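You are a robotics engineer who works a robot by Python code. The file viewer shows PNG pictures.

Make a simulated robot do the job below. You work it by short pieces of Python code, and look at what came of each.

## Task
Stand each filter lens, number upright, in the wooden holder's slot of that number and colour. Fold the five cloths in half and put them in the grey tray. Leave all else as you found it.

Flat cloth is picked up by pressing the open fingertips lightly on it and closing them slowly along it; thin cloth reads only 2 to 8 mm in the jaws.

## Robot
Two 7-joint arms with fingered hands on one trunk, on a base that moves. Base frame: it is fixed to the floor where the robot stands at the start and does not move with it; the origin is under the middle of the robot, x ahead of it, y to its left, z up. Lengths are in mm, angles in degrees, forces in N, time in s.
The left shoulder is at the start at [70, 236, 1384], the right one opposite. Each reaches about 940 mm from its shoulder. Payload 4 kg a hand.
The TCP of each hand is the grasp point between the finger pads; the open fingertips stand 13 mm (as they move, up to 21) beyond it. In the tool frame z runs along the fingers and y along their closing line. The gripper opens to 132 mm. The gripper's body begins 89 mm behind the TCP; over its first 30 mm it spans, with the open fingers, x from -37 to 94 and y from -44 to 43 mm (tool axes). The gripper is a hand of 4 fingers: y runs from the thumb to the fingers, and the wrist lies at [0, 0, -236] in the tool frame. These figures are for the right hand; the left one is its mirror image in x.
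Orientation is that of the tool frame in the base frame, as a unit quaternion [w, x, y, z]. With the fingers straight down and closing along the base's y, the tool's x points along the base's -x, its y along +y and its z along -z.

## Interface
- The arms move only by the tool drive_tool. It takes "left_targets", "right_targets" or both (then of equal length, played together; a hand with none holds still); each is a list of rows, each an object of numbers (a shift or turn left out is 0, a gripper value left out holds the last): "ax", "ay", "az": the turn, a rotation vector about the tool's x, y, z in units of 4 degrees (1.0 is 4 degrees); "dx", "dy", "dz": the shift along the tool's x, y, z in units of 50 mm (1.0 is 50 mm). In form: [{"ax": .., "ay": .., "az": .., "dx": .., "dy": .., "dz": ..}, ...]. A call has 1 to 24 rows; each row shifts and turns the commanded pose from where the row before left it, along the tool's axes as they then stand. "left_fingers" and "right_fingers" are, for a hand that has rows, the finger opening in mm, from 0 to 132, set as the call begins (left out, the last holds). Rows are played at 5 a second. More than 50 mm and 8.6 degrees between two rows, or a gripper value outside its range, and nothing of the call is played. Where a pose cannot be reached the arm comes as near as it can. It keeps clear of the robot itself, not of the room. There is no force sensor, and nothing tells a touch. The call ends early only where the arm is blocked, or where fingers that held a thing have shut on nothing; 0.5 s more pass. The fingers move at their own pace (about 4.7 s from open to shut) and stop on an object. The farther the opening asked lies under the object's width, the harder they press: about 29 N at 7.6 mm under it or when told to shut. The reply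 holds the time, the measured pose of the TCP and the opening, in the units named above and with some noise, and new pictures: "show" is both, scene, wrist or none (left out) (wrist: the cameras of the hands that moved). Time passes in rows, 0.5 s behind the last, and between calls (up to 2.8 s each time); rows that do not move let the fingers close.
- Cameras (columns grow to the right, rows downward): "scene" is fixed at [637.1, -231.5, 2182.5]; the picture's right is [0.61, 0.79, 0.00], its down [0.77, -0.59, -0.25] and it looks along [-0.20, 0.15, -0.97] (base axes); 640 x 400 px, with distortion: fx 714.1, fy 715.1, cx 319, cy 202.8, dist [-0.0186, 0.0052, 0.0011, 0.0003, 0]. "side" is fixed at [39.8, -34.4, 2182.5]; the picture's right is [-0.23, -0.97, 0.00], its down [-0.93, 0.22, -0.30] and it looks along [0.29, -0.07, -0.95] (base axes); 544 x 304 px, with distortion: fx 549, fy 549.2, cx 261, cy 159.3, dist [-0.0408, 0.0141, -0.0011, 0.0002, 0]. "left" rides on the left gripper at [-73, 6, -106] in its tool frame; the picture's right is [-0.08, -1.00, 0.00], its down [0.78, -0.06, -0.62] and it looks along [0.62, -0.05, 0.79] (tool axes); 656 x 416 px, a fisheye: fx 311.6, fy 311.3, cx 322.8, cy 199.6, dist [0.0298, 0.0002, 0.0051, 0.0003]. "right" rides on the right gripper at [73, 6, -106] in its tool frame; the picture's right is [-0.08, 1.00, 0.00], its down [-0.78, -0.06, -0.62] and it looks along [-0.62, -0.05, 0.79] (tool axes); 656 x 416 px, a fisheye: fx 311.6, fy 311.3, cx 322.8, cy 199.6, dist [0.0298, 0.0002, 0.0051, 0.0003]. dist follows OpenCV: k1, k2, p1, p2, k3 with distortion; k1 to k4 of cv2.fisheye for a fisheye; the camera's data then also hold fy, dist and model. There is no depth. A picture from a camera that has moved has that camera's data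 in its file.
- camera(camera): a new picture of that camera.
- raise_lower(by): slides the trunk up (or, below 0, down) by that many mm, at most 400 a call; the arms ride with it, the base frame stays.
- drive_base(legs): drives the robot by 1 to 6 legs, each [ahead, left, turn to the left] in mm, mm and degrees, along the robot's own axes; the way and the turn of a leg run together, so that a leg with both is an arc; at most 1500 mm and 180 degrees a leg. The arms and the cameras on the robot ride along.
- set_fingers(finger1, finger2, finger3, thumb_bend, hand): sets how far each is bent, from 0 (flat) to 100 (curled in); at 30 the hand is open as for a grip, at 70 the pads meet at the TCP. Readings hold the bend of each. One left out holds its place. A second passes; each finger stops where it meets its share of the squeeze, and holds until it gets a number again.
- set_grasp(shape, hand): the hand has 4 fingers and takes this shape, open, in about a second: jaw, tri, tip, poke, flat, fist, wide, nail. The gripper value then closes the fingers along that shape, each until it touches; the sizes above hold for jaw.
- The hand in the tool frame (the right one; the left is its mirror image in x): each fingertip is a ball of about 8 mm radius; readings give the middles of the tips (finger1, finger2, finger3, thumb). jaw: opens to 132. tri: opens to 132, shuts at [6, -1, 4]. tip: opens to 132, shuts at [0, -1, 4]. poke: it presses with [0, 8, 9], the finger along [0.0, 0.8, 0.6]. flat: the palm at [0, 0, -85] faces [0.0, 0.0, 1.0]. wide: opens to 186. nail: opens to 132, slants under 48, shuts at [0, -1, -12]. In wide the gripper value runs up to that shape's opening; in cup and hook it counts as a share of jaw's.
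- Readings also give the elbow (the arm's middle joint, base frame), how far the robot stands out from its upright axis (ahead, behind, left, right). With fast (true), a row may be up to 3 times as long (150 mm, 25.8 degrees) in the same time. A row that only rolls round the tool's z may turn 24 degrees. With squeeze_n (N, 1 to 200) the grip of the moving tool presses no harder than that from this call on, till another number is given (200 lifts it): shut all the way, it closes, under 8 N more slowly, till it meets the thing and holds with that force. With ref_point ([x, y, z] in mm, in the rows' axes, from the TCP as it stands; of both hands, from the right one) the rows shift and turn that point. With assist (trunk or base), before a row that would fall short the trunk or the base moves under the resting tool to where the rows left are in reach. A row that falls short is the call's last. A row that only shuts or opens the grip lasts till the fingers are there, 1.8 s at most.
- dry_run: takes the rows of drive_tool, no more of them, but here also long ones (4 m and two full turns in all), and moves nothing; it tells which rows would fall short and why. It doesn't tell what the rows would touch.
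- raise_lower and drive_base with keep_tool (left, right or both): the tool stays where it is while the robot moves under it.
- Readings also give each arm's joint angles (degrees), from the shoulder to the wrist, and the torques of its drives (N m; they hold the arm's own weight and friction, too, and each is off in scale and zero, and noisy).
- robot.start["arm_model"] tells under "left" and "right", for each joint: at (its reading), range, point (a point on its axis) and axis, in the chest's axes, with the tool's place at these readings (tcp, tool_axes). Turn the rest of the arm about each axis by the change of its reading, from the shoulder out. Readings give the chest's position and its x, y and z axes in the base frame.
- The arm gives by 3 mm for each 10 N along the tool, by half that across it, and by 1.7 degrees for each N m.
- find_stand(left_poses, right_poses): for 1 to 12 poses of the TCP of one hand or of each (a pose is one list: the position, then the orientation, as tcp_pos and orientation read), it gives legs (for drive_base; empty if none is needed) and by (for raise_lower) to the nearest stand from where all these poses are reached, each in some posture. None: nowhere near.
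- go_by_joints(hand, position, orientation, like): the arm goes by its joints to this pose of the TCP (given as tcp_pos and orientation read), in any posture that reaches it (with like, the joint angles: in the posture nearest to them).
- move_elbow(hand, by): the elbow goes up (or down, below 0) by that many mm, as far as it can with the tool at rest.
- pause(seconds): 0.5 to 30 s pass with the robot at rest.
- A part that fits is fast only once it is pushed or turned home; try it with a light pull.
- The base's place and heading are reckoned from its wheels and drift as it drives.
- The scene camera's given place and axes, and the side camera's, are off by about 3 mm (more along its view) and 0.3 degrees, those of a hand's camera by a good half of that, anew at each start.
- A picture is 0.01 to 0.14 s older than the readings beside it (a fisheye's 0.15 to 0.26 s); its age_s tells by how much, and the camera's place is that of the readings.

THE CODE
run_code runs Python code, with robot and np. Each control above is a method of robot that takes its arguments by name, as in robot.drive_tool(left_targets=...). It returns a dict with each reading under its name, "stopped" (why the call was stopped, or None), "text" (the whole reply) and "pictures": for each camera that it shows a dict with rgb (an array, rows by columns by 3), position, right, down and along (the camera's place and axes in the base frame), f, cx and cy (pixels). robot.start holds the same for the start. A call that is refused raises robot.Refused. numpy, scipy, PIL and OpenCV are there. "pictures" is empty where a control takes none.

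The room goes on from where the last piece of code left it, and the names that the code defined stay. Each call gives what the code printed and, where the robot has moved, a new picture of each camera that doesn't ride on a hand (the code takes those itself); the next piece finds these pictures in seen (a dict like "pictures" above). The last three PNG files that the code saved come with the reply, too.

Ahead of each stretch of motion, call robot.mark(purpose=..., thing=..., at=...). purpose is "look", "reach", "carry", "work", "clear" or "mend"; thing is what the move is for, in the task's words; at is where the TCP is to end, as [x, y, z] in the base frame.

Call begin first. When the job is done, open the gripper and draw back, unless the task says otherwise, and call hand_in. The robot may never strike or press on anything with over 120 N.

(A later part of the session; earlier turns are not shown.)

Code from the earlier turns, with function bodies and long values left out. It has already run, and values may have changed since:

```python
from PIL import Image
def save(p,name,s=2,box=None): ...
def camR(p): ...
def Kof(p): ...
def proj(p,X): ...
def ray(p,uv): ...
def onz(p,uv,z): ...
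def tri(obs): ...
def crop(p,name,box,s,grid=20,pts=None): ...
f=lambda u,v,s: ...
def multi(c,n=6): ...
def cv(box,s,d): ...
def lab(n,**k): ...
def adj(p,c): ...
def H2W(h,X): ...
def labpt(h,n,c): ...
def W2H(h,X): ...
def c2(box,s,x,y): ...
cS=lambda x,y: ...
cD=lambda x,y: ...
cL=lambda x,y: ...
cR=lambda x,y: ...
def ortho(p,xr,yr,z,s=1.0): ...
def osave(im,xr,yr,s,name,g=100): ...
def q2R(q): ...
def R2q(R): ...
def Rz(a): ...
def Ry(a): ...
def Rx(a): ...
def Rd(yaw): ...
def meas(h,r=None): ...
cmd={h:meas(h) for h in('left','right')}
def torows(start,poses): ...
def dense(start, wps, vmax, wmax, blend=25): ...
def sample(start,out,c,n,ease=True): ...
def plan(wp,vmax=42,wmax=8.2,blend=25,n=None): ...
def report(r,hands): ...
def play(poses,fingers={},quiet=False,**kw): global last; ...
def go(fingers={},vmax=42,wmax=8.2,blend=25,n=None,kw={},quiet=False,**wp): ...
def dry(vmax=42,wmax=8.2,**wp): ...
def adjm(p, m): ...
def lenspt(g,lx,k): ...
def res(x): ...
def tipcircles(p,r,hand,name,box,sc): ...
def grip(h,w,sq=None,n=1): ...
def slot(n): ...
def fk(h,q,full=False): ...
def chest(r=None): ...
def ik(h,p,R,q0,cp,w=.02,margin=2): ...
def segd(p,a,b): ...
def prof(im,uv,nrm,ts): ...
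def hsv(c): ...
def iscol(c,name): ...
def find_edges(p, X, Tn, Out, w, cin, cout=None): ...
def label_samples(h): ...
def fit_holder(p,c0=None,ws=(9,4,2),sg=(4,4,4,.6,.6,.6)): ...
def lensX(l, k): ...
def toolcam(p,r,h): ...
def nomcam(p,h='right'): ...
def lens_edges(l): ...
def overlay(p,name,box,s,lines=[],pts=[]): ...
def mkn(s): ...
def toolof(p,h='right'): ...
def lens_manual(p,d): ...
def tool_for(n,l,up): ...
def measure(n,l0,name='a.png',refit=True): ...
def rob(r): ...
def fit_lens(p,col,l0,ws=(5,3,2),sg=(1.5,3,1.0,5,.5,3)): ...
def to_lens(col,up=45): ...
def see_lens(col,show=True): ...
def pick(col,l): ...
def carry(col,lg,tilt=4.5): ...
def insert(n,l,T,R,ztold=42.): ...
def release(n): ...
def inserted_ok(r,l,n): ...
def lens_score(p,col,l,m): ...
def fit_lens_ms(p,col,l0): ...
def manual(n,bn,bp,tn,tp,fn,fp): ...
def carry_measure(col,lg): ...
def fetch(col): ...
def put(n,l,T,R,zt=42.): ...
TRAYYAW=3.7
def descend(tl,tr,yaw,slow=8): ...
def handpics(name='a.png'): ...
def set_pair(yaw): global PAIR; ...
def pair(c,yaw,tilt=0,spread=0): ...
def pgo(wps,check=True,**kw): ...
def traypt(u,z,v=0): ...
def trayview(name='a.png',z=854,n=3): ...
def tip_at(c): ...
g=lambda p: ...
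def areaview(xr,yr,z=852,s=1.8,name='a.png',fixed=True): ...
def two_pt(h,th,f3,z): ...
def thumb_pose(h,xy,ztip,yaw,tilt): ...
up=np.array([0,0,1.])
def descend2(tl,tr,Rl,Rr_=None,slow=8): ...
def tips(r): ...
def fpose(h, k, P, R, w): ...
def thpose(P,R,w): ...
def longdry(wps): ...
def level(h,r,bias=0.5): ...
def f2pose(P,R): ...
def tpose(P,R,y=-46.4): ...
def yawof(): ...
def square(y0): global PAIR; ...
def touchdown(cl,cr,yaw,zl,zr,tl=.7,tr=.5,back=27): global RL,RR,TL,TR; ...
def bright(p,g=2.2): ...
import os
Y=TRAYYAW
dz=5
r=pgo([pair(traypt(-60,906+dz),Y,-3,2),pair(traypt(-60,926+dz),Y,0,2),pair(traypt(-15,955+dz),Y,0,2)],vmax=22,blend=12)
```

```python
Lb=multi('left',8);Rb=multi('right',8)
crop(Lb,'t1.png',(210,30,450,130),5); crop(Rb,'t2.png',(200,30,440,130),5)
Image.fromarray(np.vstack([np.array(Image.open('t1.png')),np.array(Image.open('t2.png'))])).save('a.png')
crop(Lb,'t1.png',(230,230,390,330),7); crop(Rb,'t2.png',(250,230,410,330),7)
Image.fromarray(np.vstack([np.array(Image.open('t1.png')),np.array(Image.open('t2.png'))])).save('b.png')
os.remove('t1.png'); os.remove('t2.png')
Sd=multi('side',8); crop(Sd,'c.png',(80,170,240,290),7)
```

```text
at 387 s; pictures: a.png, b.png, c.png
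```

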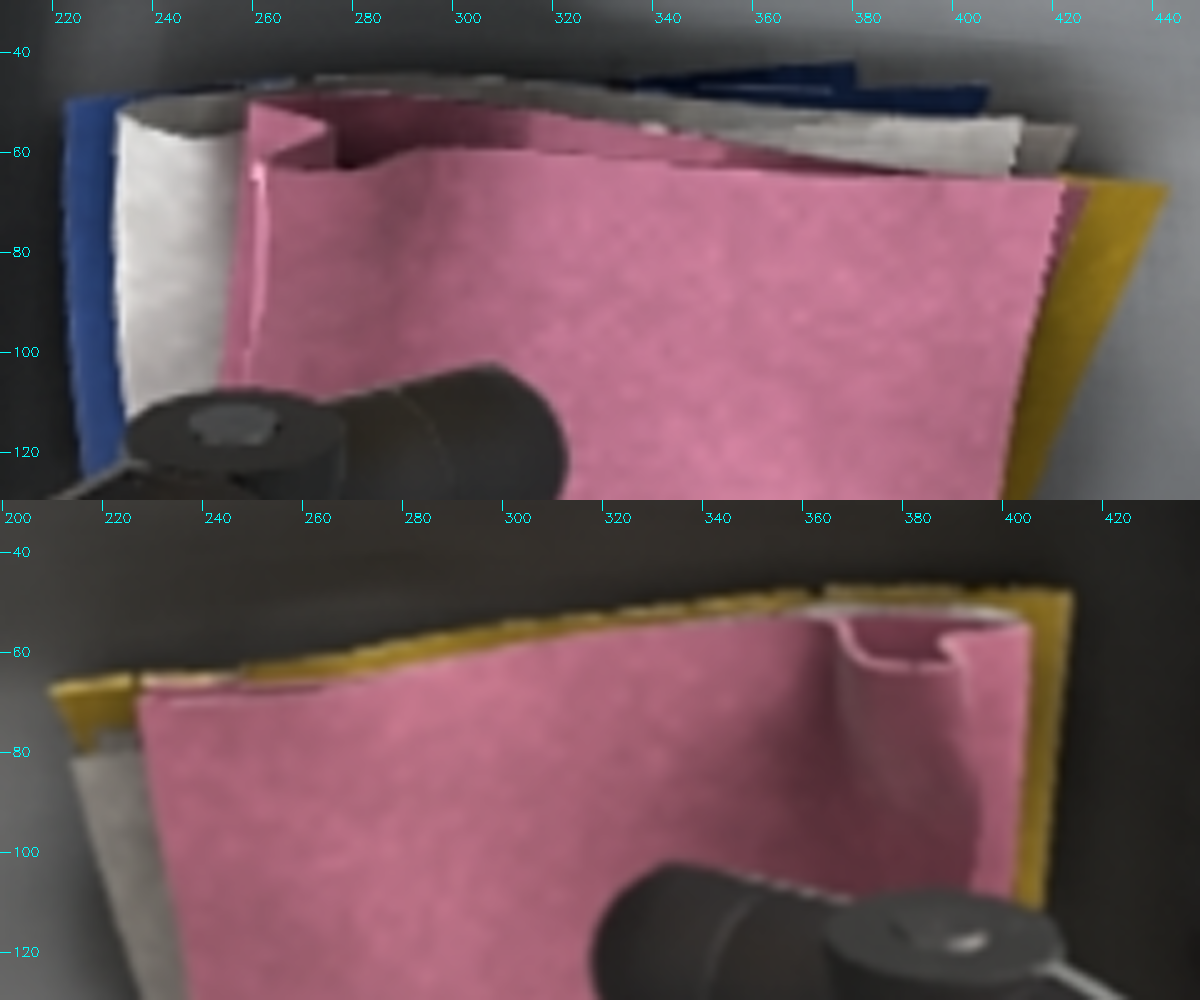

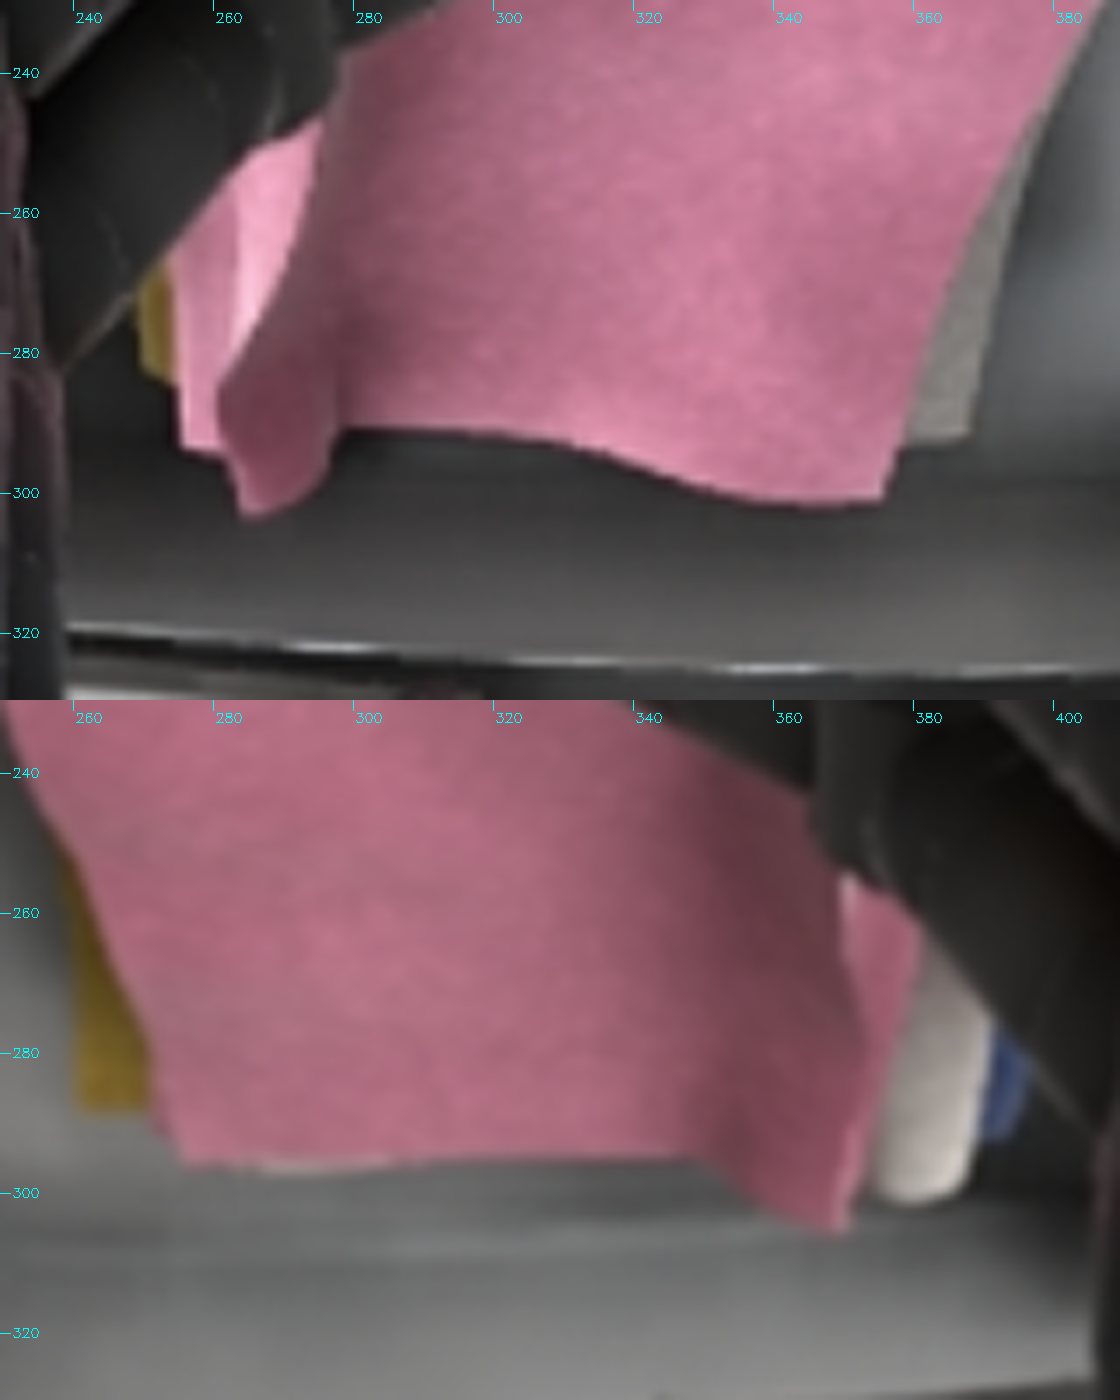

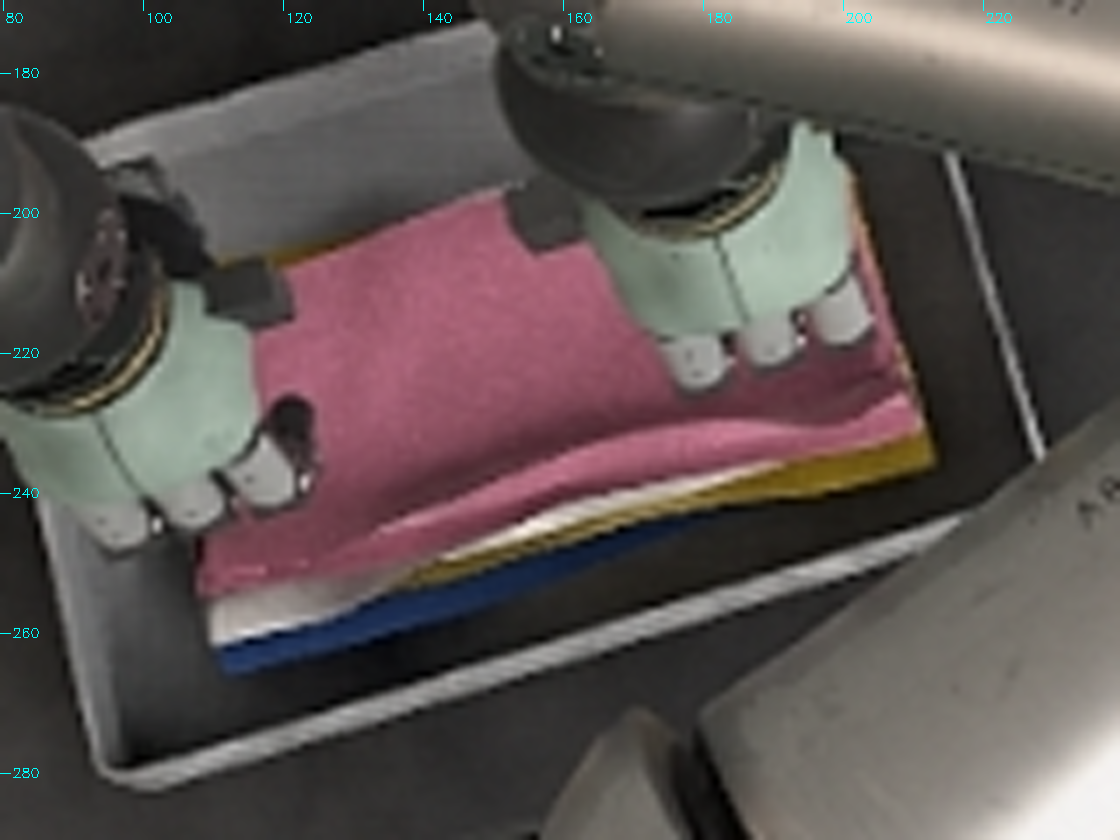

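```python
robot.mark(purpose='reach',thing='green cloth',at=[606,815,945])
PAIR={'left':(np.array([0,88.5,0.]),Rd(90)),'right':(np.array([0,-88.5,0.]),Rd(90))}
r=pgo([pair([380,230,975],Y),pair([604,527,950],4)],vmax=42,blend=40)
r=robot.drive_base(legs=[[4,288,0]]); last=r
for h in cmd: cmd[h]=meas(h)
print(r['robot x, y, heading'], r['stopped'], r['chest position']); report(r,['left','right']); tips(r)
ps=areaview((470,800),(650,980),852,1.8,'a.png',fixed=True); handpics('b.png');
```

```text
left t 390.3 pos [597.4 618.9 949.4] err [-0.43  3.62 -0.6 ] [-0.16 -0.01  0.21] w 56.2 J [101.1, 28.5, -124.4, 81.4, -62.3, 13.7, -33.2]
right t 390.3 pos [609.9 441.9 950.2] err [-0.27  3.18  0.2 ] [-0.01  0.16 -0.19] w 55.4 J [92.6, -11.0, -117.2, 47.9, -70.4, 20.1, -31.2]
[-1.7, 664.6, 0.6] None [3.9, 666.6, 1339.1]
left t 393.0 pos [598.  901.3 949. ] err [0. 0. 0.] [0. 0. 0.] w 56.2 J [101.1, 28.5, -124.4, 81.4, -62.3, 13.7, -33.1]
right t 393.0 pos [611.  724.  950.1] err [0. 0. 0.] [0. 0. 0.] w 55.4 J [92.6, -11.0, -117.2, 47.9, -70.4, 20.1, -31.2]
left [[-23.8, 8.1, 5.0], [-0.3, 7.2, 5.7], [22.5, 8.5, 5.8], [-0.2, -58.6, 4.3]] world [[588.1, 924.4, 943.9], [590.8, 901.0, 943.3], [591.3, 878.2, 943.3], [656.4, 906.0, 944.7]]
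right [[22.5, 7.9, 4.7], [-0.2, 8.5, 5.9], [-22.9, 8.2, 5.4], [0.1, -58.9, 4.5]] world [[604.6, 701.0, 945.5], [602.5, 723.6, 944.2], [601.2, 746.3, 944.7], [669.8, 727.9, 945.3]]
at 393 s; pictures: scene, side, a.png, b.png
```

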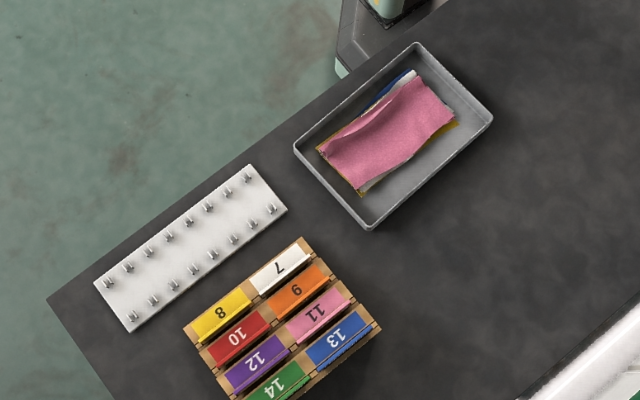

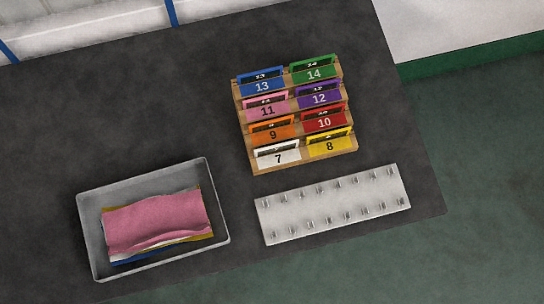

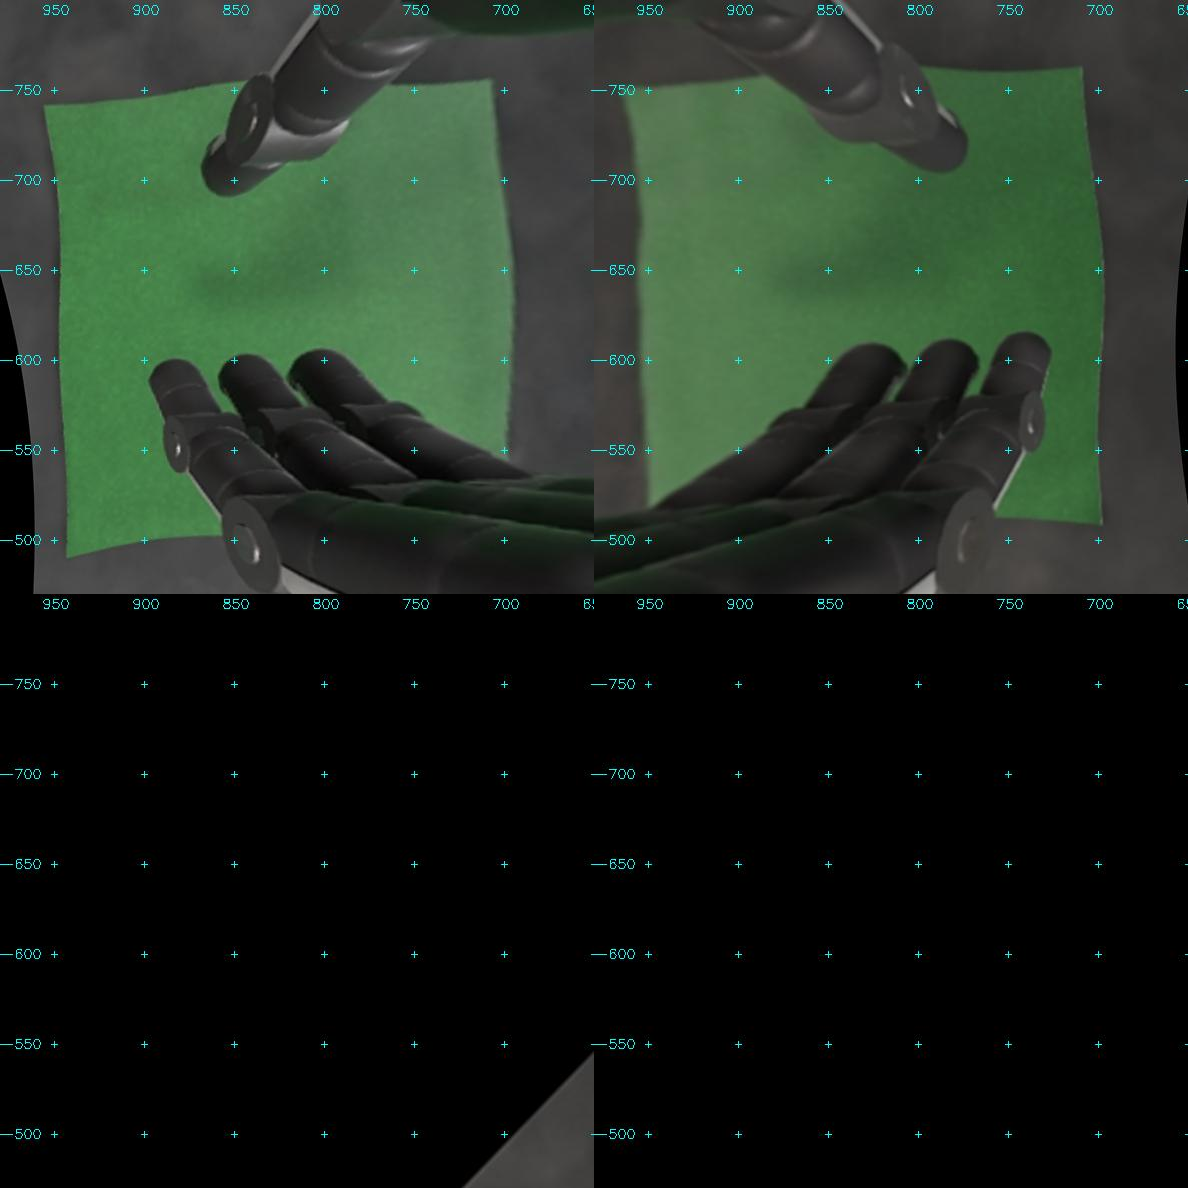

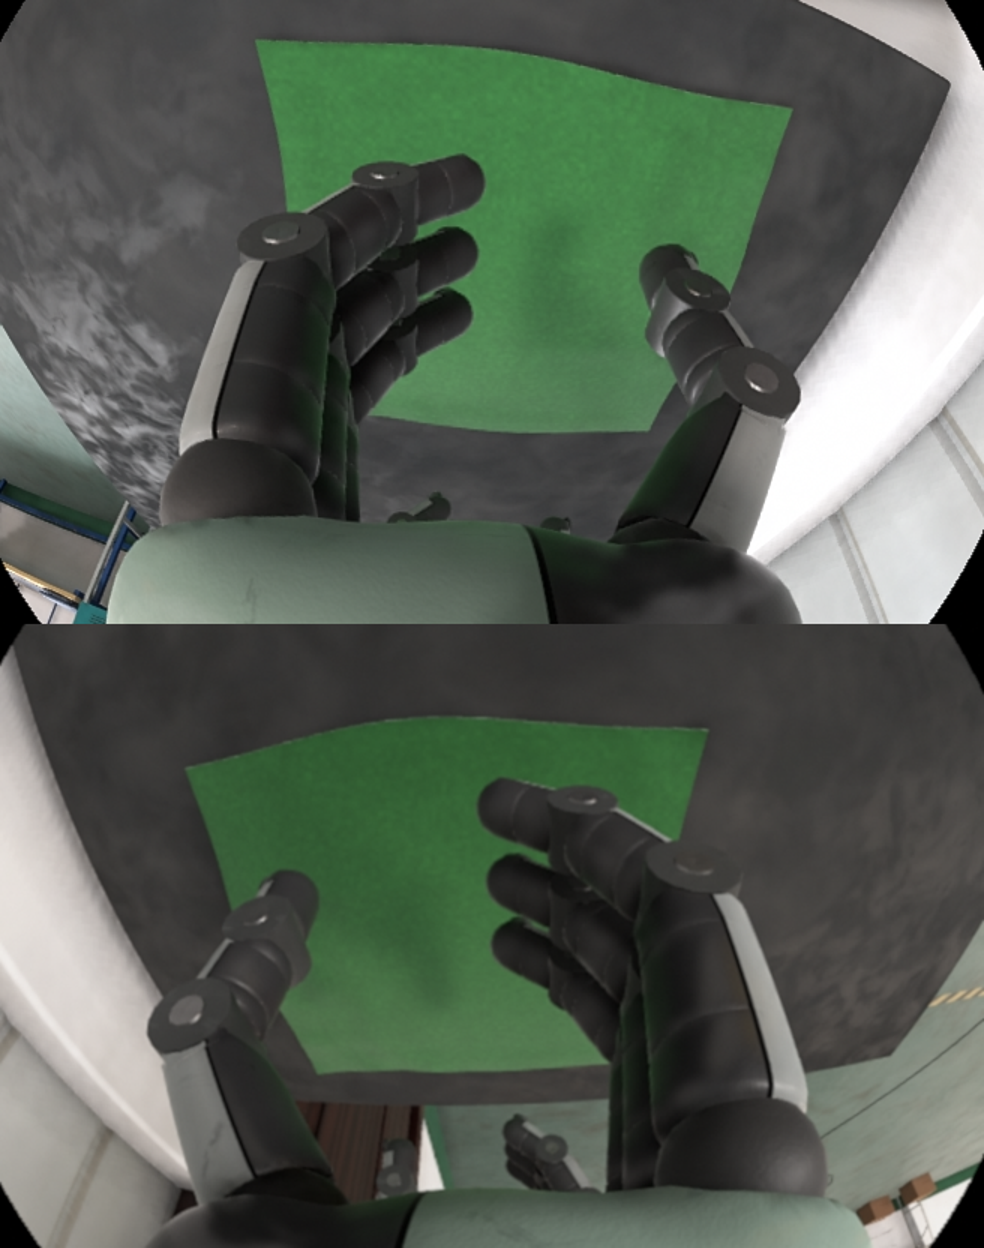

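```python
robot.mark(purpose='reach',thing='green cloth',at=[601,820,863])
r=touchdown((620.5,911),(636.5,733),4.2,864.6,862.0,back=28)
ps=areaview((470,800),(650,980),852,1.8,'a.png',fixed=False)
```

```text
left t 394.7 pos [592.6 908.6 868.3] err [ 0.02 -0.35  3.7 ] [ 0.03 -0.05 -0.23] w 56.2 J [91.9, 26.4, -126.2, 74.4, -56.4, 10.9, -36.3]
right t 394.7 pos [608.5 730.8 865.5] err [-0.08 -0.15  3.5 ] [-0.21 -0.26  0.1 ] w 55.4 J [81.8, -18.9, -126.4, 31.3, -64.3, 23.6, -35.3]
left [[-22.8, 7.0, 5.8], [0.0, 7.1, 5.0], [22.5, 8.5, 5.8], [0.2, -60.2, 3.0]] world [[584.0, 930.9, 862.6], [585.5, 908.1, 863.4], [585.6, 885.6, 862.6], [652.6, 912.6, 864.6]]
right [[22.9, 6.5, 5.7], [-0.5, 7.6, 4.9], [-22.9, 8.2, 5.4], [0.1, -58.9, 4.5]] world [[603.7, 707.5, 859.9], [600.9, 730.7, 860.6], [598.6, 753.0, 860.0], [667.2, 735.1, 860.7]]
at 395 s; pictures: scene, side, a.png
```

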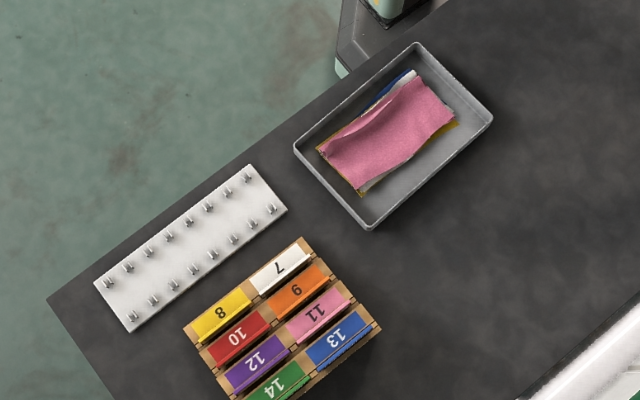

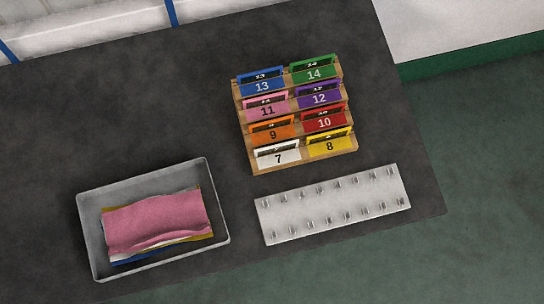

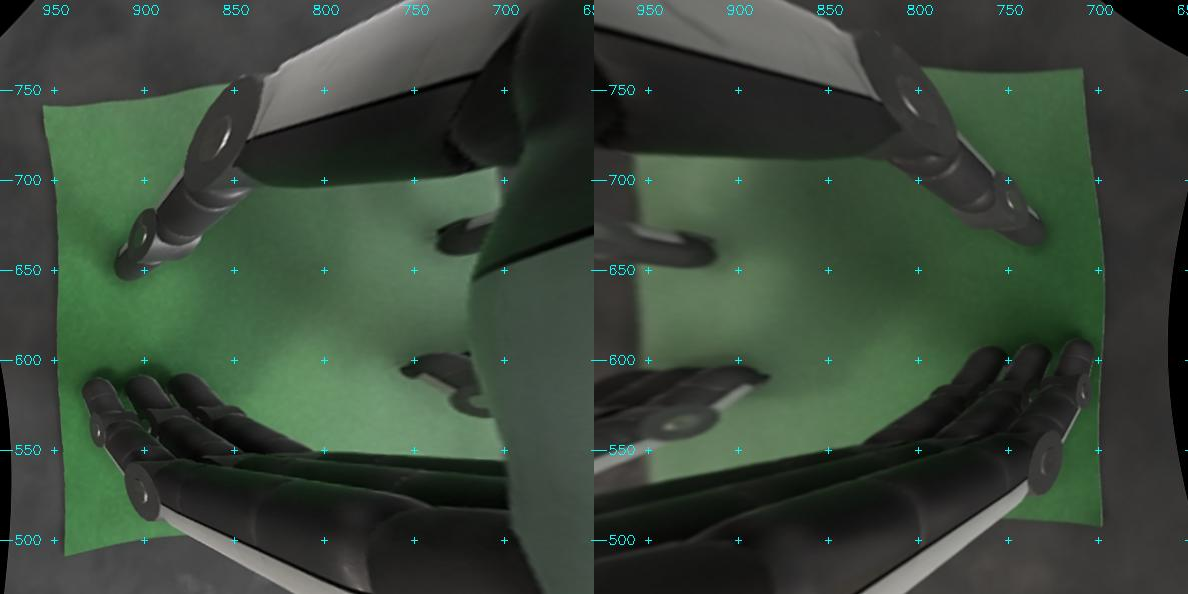

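```python
robot.mark(purpose='work',thing='green cloth',at=[601,820,863])
last=robot.set_fingers(thumb_bend=57,hand='left')
last=robot.set_fingers(thumb_bend=57,hand='right')
report(last,['left','right']); tips(last)
ps=areaview((470,800),(650,980),852,1.8,'c.png',fixed=False)
Lb=multi('left',4);Rb=multi('right',4)
crop(Lb,'a.png',(270,60,470,260),4); crop(Rb,'b.png',(180,70,380,270),4)
```

```text
left t 396.5 pos [594.  908.5 869.1] err [ 1.42 -0.45  4.5 ] [ 0.04 -0.54 -0.31] w 36.4 J [92.0, 26.5, -126.1, 74.6, -56.2, 10.5, -36.2]
right t 396.5 pos [610.2 730.7 866. ] err [ 1.62 -0.25  4.  ] [-0.21 -0.43 -0.06] w 35.3 J [81.8, -19.1, -126.6, 30.9, -64.2, 23.7, -35.3]
left [[-23.0, 7.9, 4.9], [0.3, 9.1, 5.9], [22.5, 8.5, 5.8], [0.5, -37.8, 4.2]] world [[584.5, 930.9, 864.2], [584.9, 907.6, 863.2], [587.0, 885.5, 863.3], [631.7, 910.6, 864.8]]
right [[23.6, 7.5, 4.5], [0.2, 10.1, 6.1], [-22.9, 8.2, 5.4], [0.5, -36.7, 3.9]] world [[604.4, 706.6, 861.6], [600.1, 729.7, 859.9], [600.4, 752.9, 860.5], [646.8, 732.8, 862.0]]
at 397 s; pictures: scene, side, c.png, a.png, b.png
```

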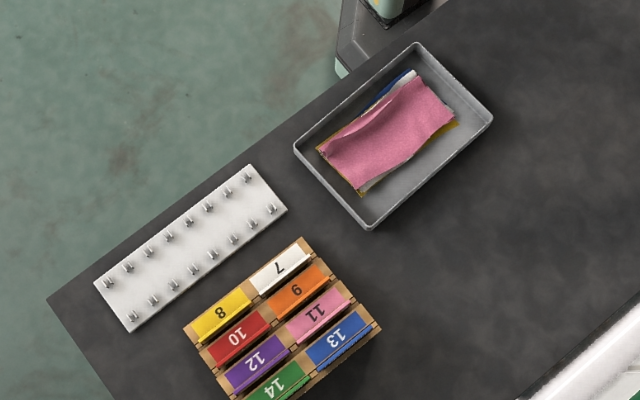

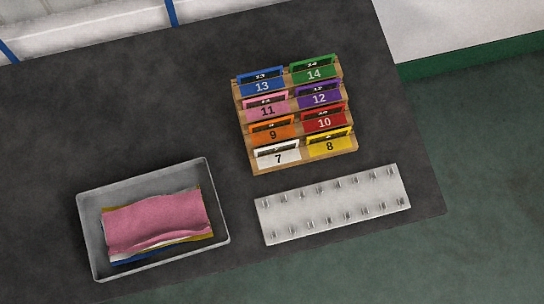

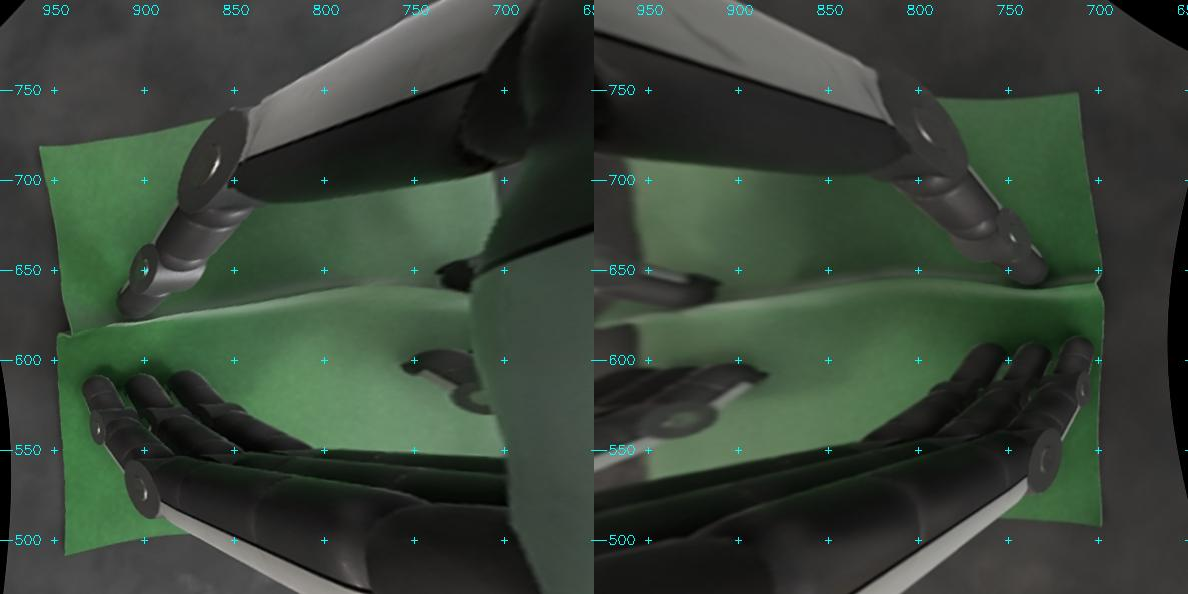

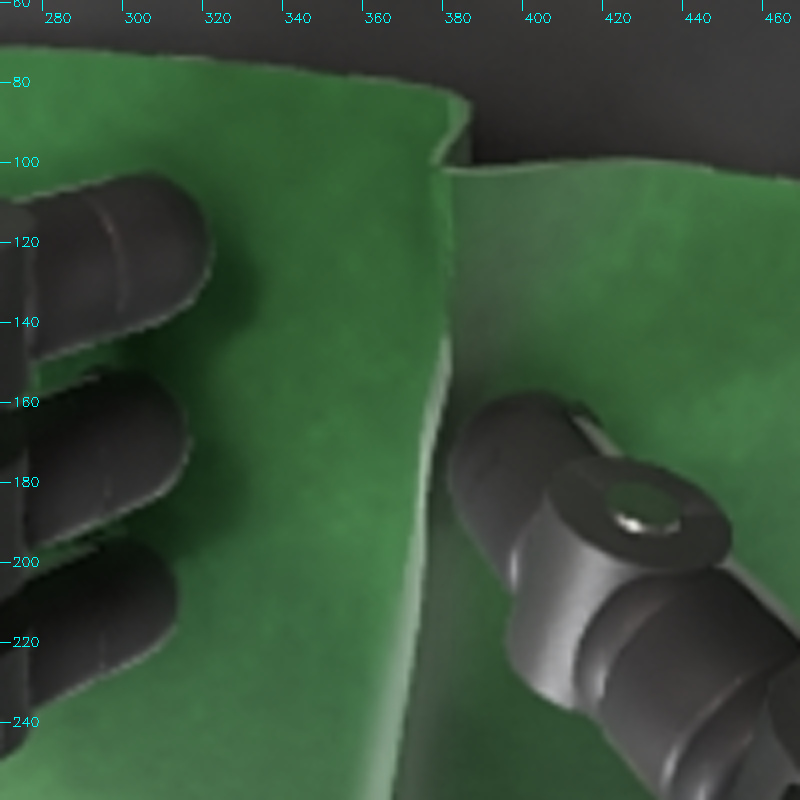

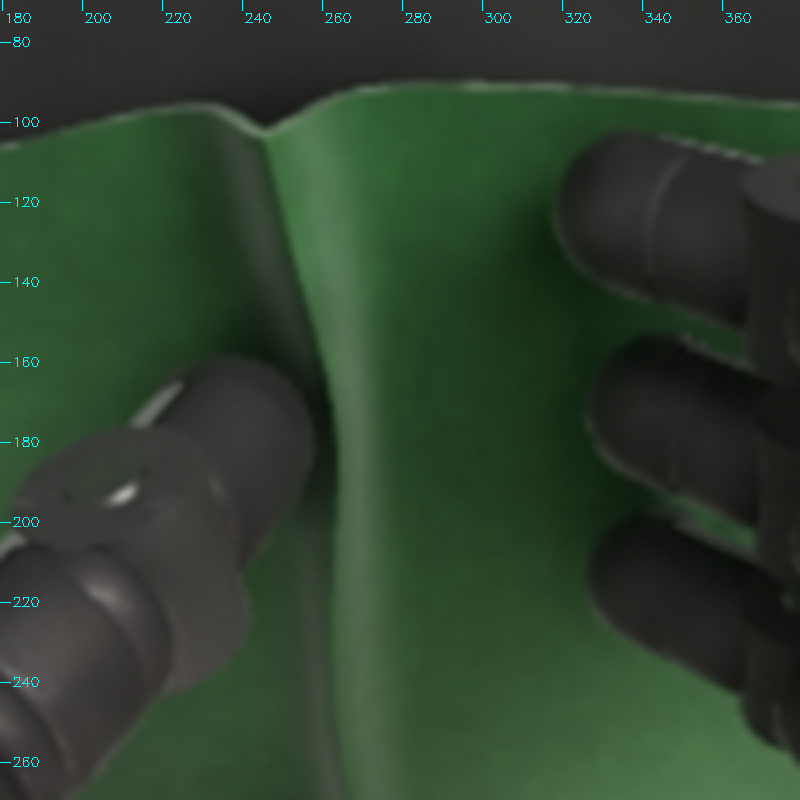

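```python
last=robot.set_fingers(thumb_bend=64,hand='left')
last=robot.set_fingers(thumb_bend=64,hand='right')
report(last,['left','right']); tips(last)
ps=areaview((470,800),(650,980),852,1.8,'c.png',fixed=False)
Lb=multi('left',4);Rb=multi('right',4)
crop(Lb,'a.png',(270,60,470,260),4); crop(Rb,'b.png',(180,70,380,270),4)
```

```text
left t 398.3 pos [596.9 907.7 869.5] err [ 4.32 -1.25  4.9 ] [-0.02 -1.11 -0.23] w 27.4 J [92.1, 26.7, -126.0, 74.8, -55.9, 10.1, -36.1]
right t 398.3 pos [611.  730.8 866.3] err [ 2.42 -0.15  4.3 ] [ 0.11 -0.41  0.01] w 24.5 J [81.9, -18.7, -126.1, 31.4, -64.2, 23.4, -35.3]
left [[-23.0, 7.9, 4.9], [0.4, 8.5, 5.3], [22.5, 8.5, 5.8], [-0.3, -26.6, 5.3]] world [[587.5, 930.1, 864.5], [588.5, 906.7, 864.1], [590.0, 884.7, 863.7], [623.5, 909.8, 864.4]]
right [[23.6, 7.5, 4.5], [0.2, 10.1, 6.1], [-22.9, 8.2, 5.4], [-0.3, -23.7, 4.1]] world [[605.2, 706.7, 861.8], [600.9, 729.9, 860.2], [601.1, 753.0, 860.9], [634.6, 732.8, 862.2]]
at 398 s; pictures: scene, side, c.png, a.png, b.png
```

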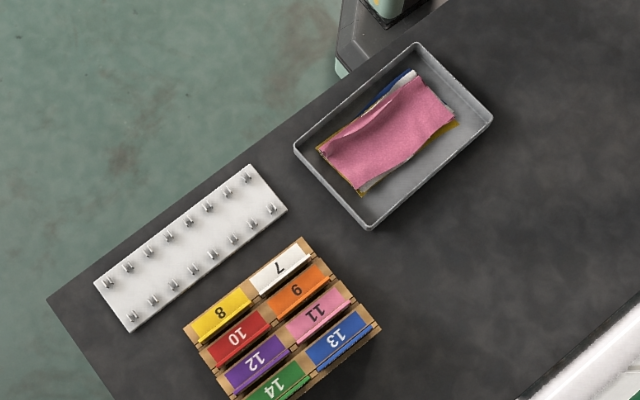

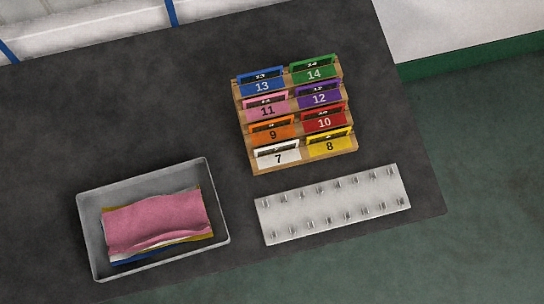

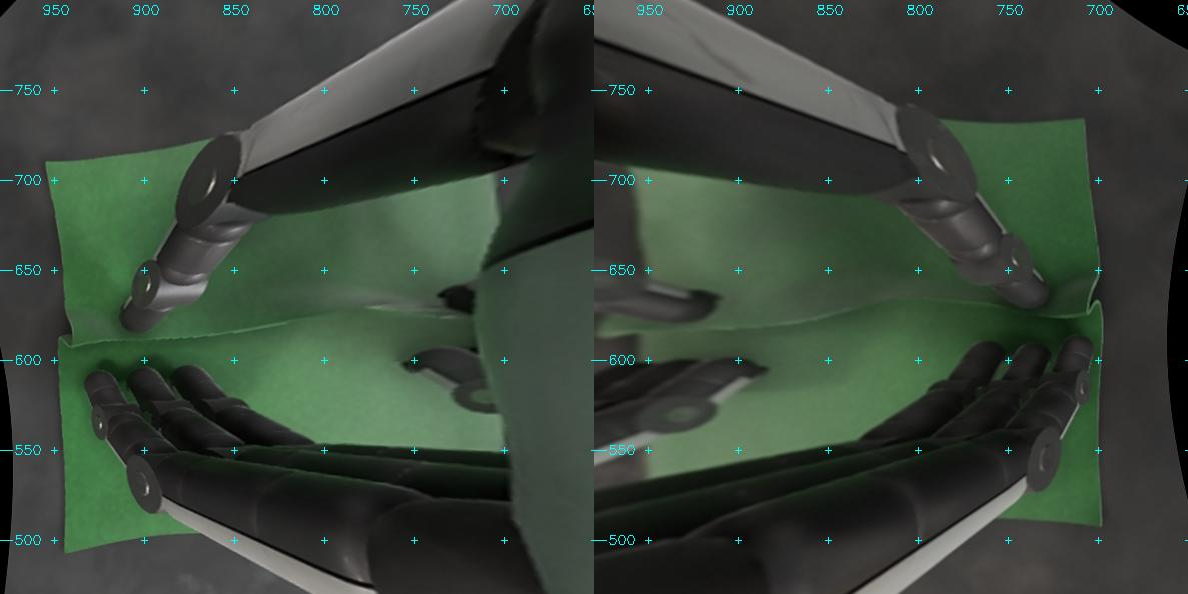

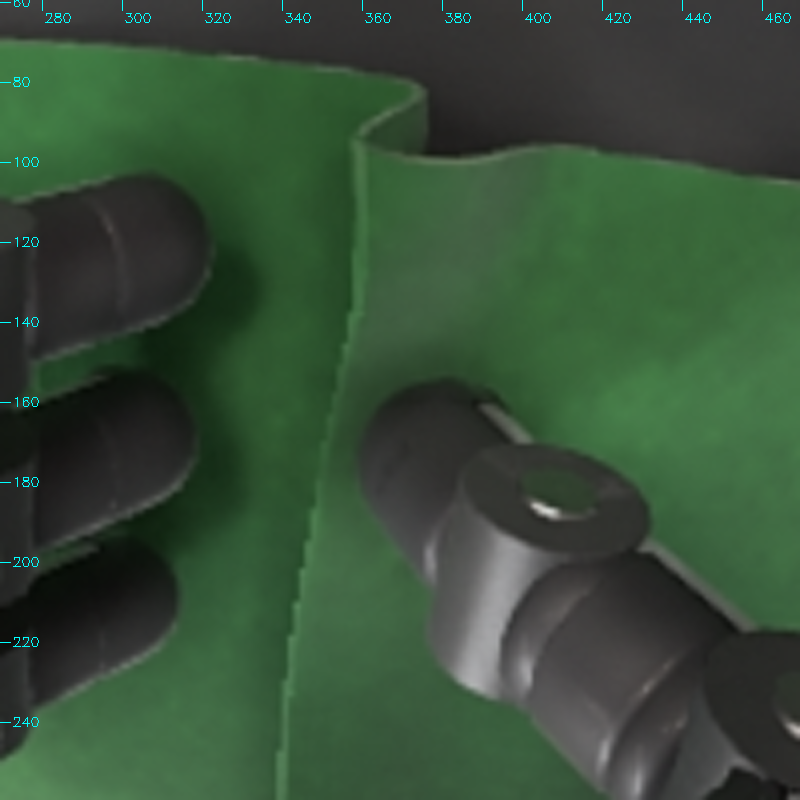

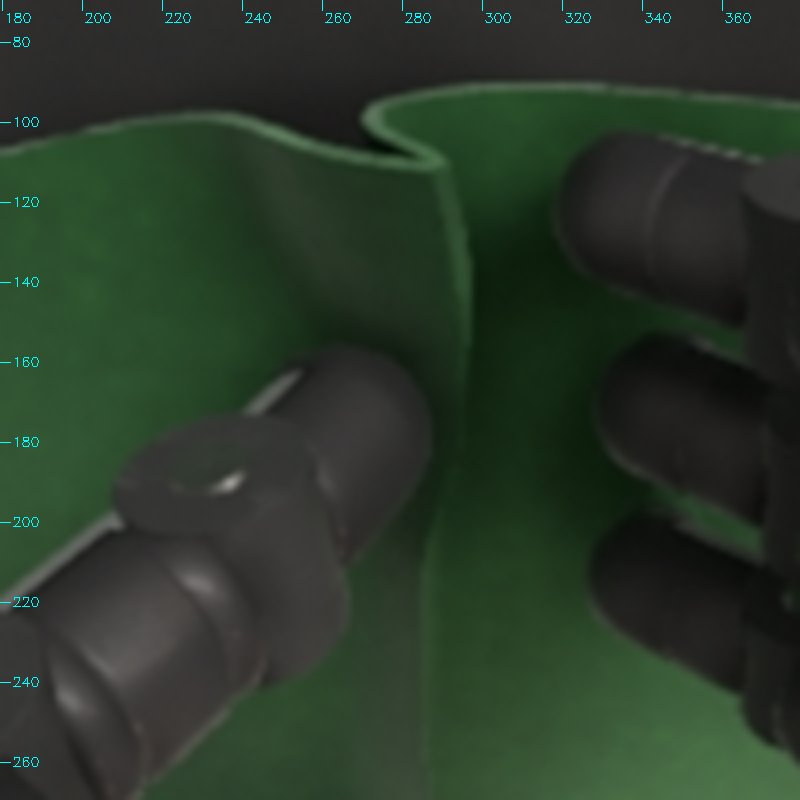

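```python
e=Rz(4.2)@np.array([1,0,0.])
ps={}
for h,d in(('left',12),('right',11)):
    p,R=cmd[h]
    ps[h]=[(p+e*d*a+up*z,R) for a,z in((.2,3.5),(.6,5.5),(1,5.0),(1,2),(1,0))]
r=play(ps); tips(r)
ps=areaview((470,800),(650,980),852,1.8,'c.png',fixed=False)
Lb=multi('left',4);Rb=multi('right',4)
crop(Lb,'a.png',(250,60,450,260),4); crop(Rb,'b.png',(200,70,400,270),4)
```

```text
left t 399.5 pos [604.5 909.7 868.9] err [-0.04 -0.13  4.3 ] [ 0.03 -0.05 -0.23] w 20.9 J [90.5, 25.4, -124.0, 70.2, -58.3, 11.6, -38.9]
right t 399.5 pos [620.5 733.  865.8] err [0.95 1.25 3.8 ] [ 0.19 -0.17  0.1 ] w 20.5 J [81.0, -22.8, -136.1, 24.6, -60.7, 33.5, -33.6]
left [[-23.0, 7.9, 4.9], [0.4, 8.5, 5.3], [22.5, 8.5, 5.8], [-0.4, -19.3, 2.5]] world [[595.0, 932.1, 864.1], [596.0, 908.7, 863.7], [597.5, 886.7, 863.2], [623.7, 911.4, 866.2]]
right [[23.6, 7.5, 4.5], [0.0, 9.1, 5.9], [-22.9, 8.2, 5.4], [0.0, -18.7, 2.9]] world [[614.8, 708.9, 861.3], [611.4, 732.3, 860.0], [610.6, 755.2, 860.5], [639.1, 734.4, 862.8]]
at 400 s; pictures: scene, side, c.png, a.png, b.png
```

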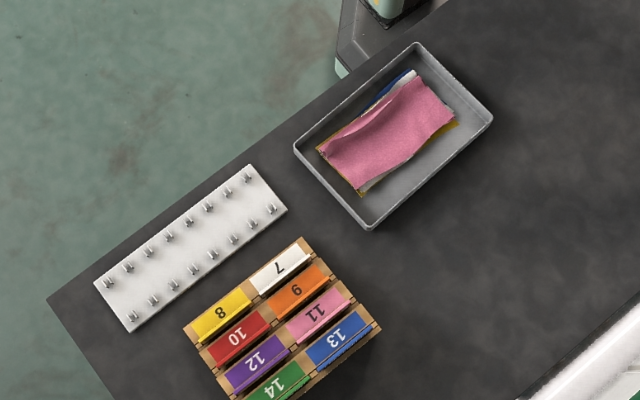

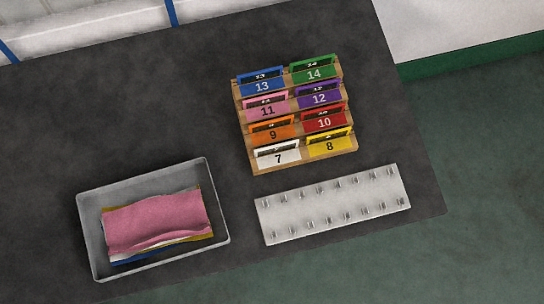

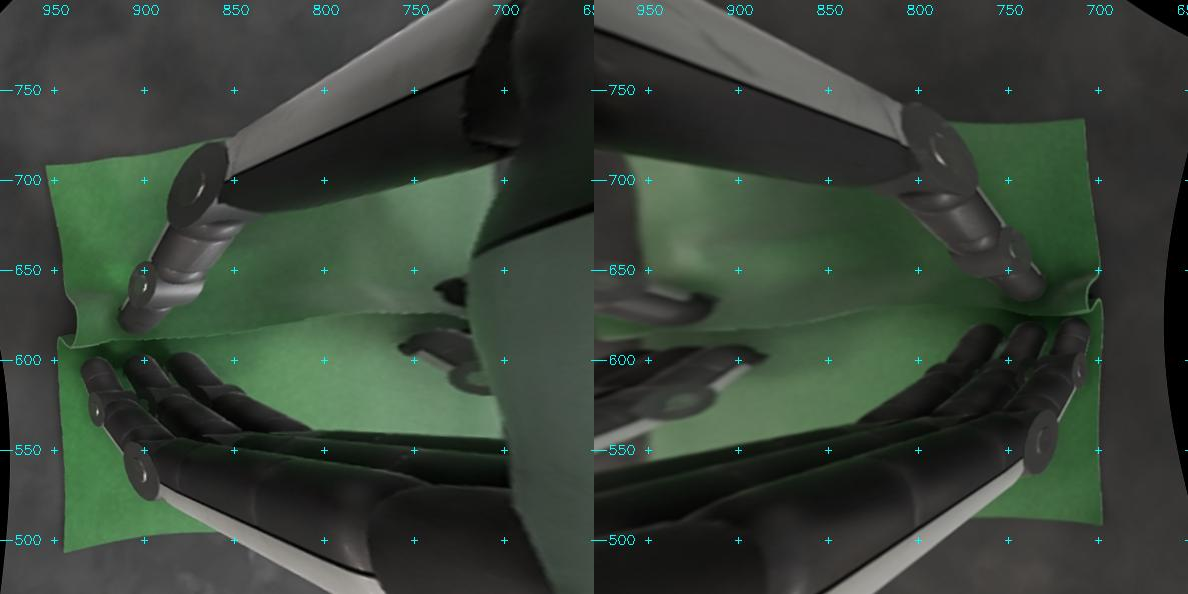

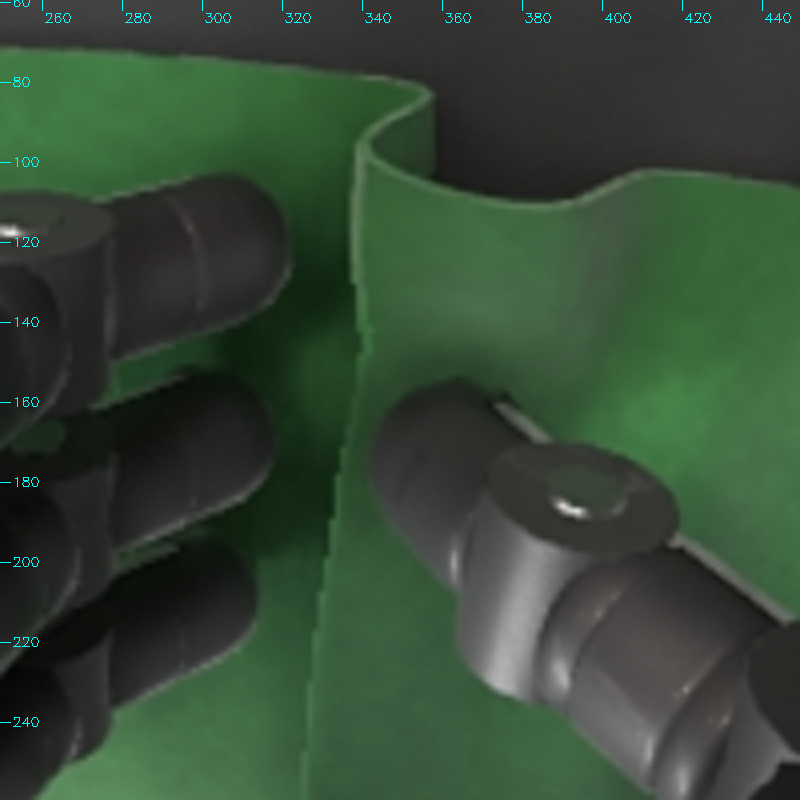

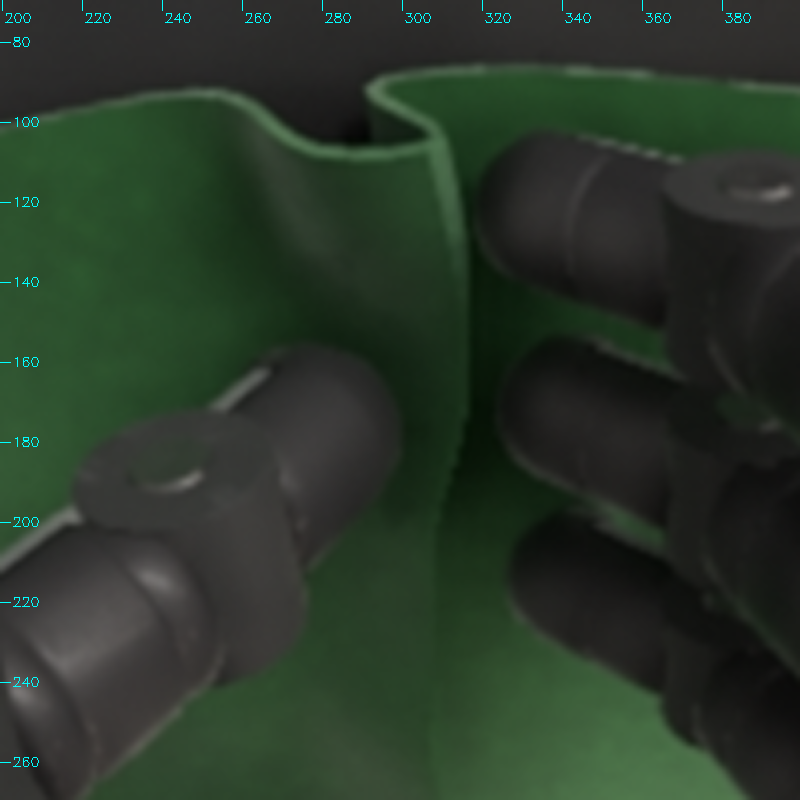

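```python
last=robot.set_fingers(thumb_bend=73,hand='left')
last=robot.set_fingers(thumb_bend=73,hand='right')
report(last,['left','right']); tips(last)
ps=areaview((470,800),(650,980),852,1.8,'c.png',fixed=False)
Lb=multi('left',6);Rb=multi('right',6)
def bright(p,g=1.5):
    q=dict(p); q['rgb']=np.clip(p['rgb'].astype(float)*g,0,255).astype(np.uint8); return q
crop(bright(Lb),'a.png',(250,60,450,260),4); crop(bright(Rb,1.8),'b.png',(220,70,420,270),4)
```

```text
left t 401.3 pos [605.2 909.4 869.1] err [ 0.66 -0.43  4.5 ] [ 0.03 -0.05 -0.23] w 13.7 J [90.5, 25.3, -124.0, 70.1, -58.4, 11.7, -39.0]
right t 401.3 pos [620.5 733.  865.5] err [0.95 1.25 3.5 ] [ 0.02 -0.01  0.01] w 12.6 J [80.9, -23.0, -136.5, 24.3, -60.6, 34.0, -33.5]
left [[-23.4, 9.0, 5.6], [0.6, 8.6, 5.9], [22.5, 8.5, 5.8], [0.0, -8.6, 3.3]] world [[594.5, 932.1, 863.6], [596.6, 908.2, 863.3], [598.2, 886.4, 863.4], [613.7, 910.0, 865.7]]
right [[23.6, 7.5, 4.5], [-0.2, 8.8, 4.9], [-22.9, 8.2, 5.4], [0.3, -6.7, 2.6]] world [[614.7, 708.9, 861.1], [611.7, 732.6, 860.7], [610.6, 755.2, 860.2], [627.2, 733.2, 862.8]]
at 401 s; pictures: scene, side, c.png, a.png, b.png
```

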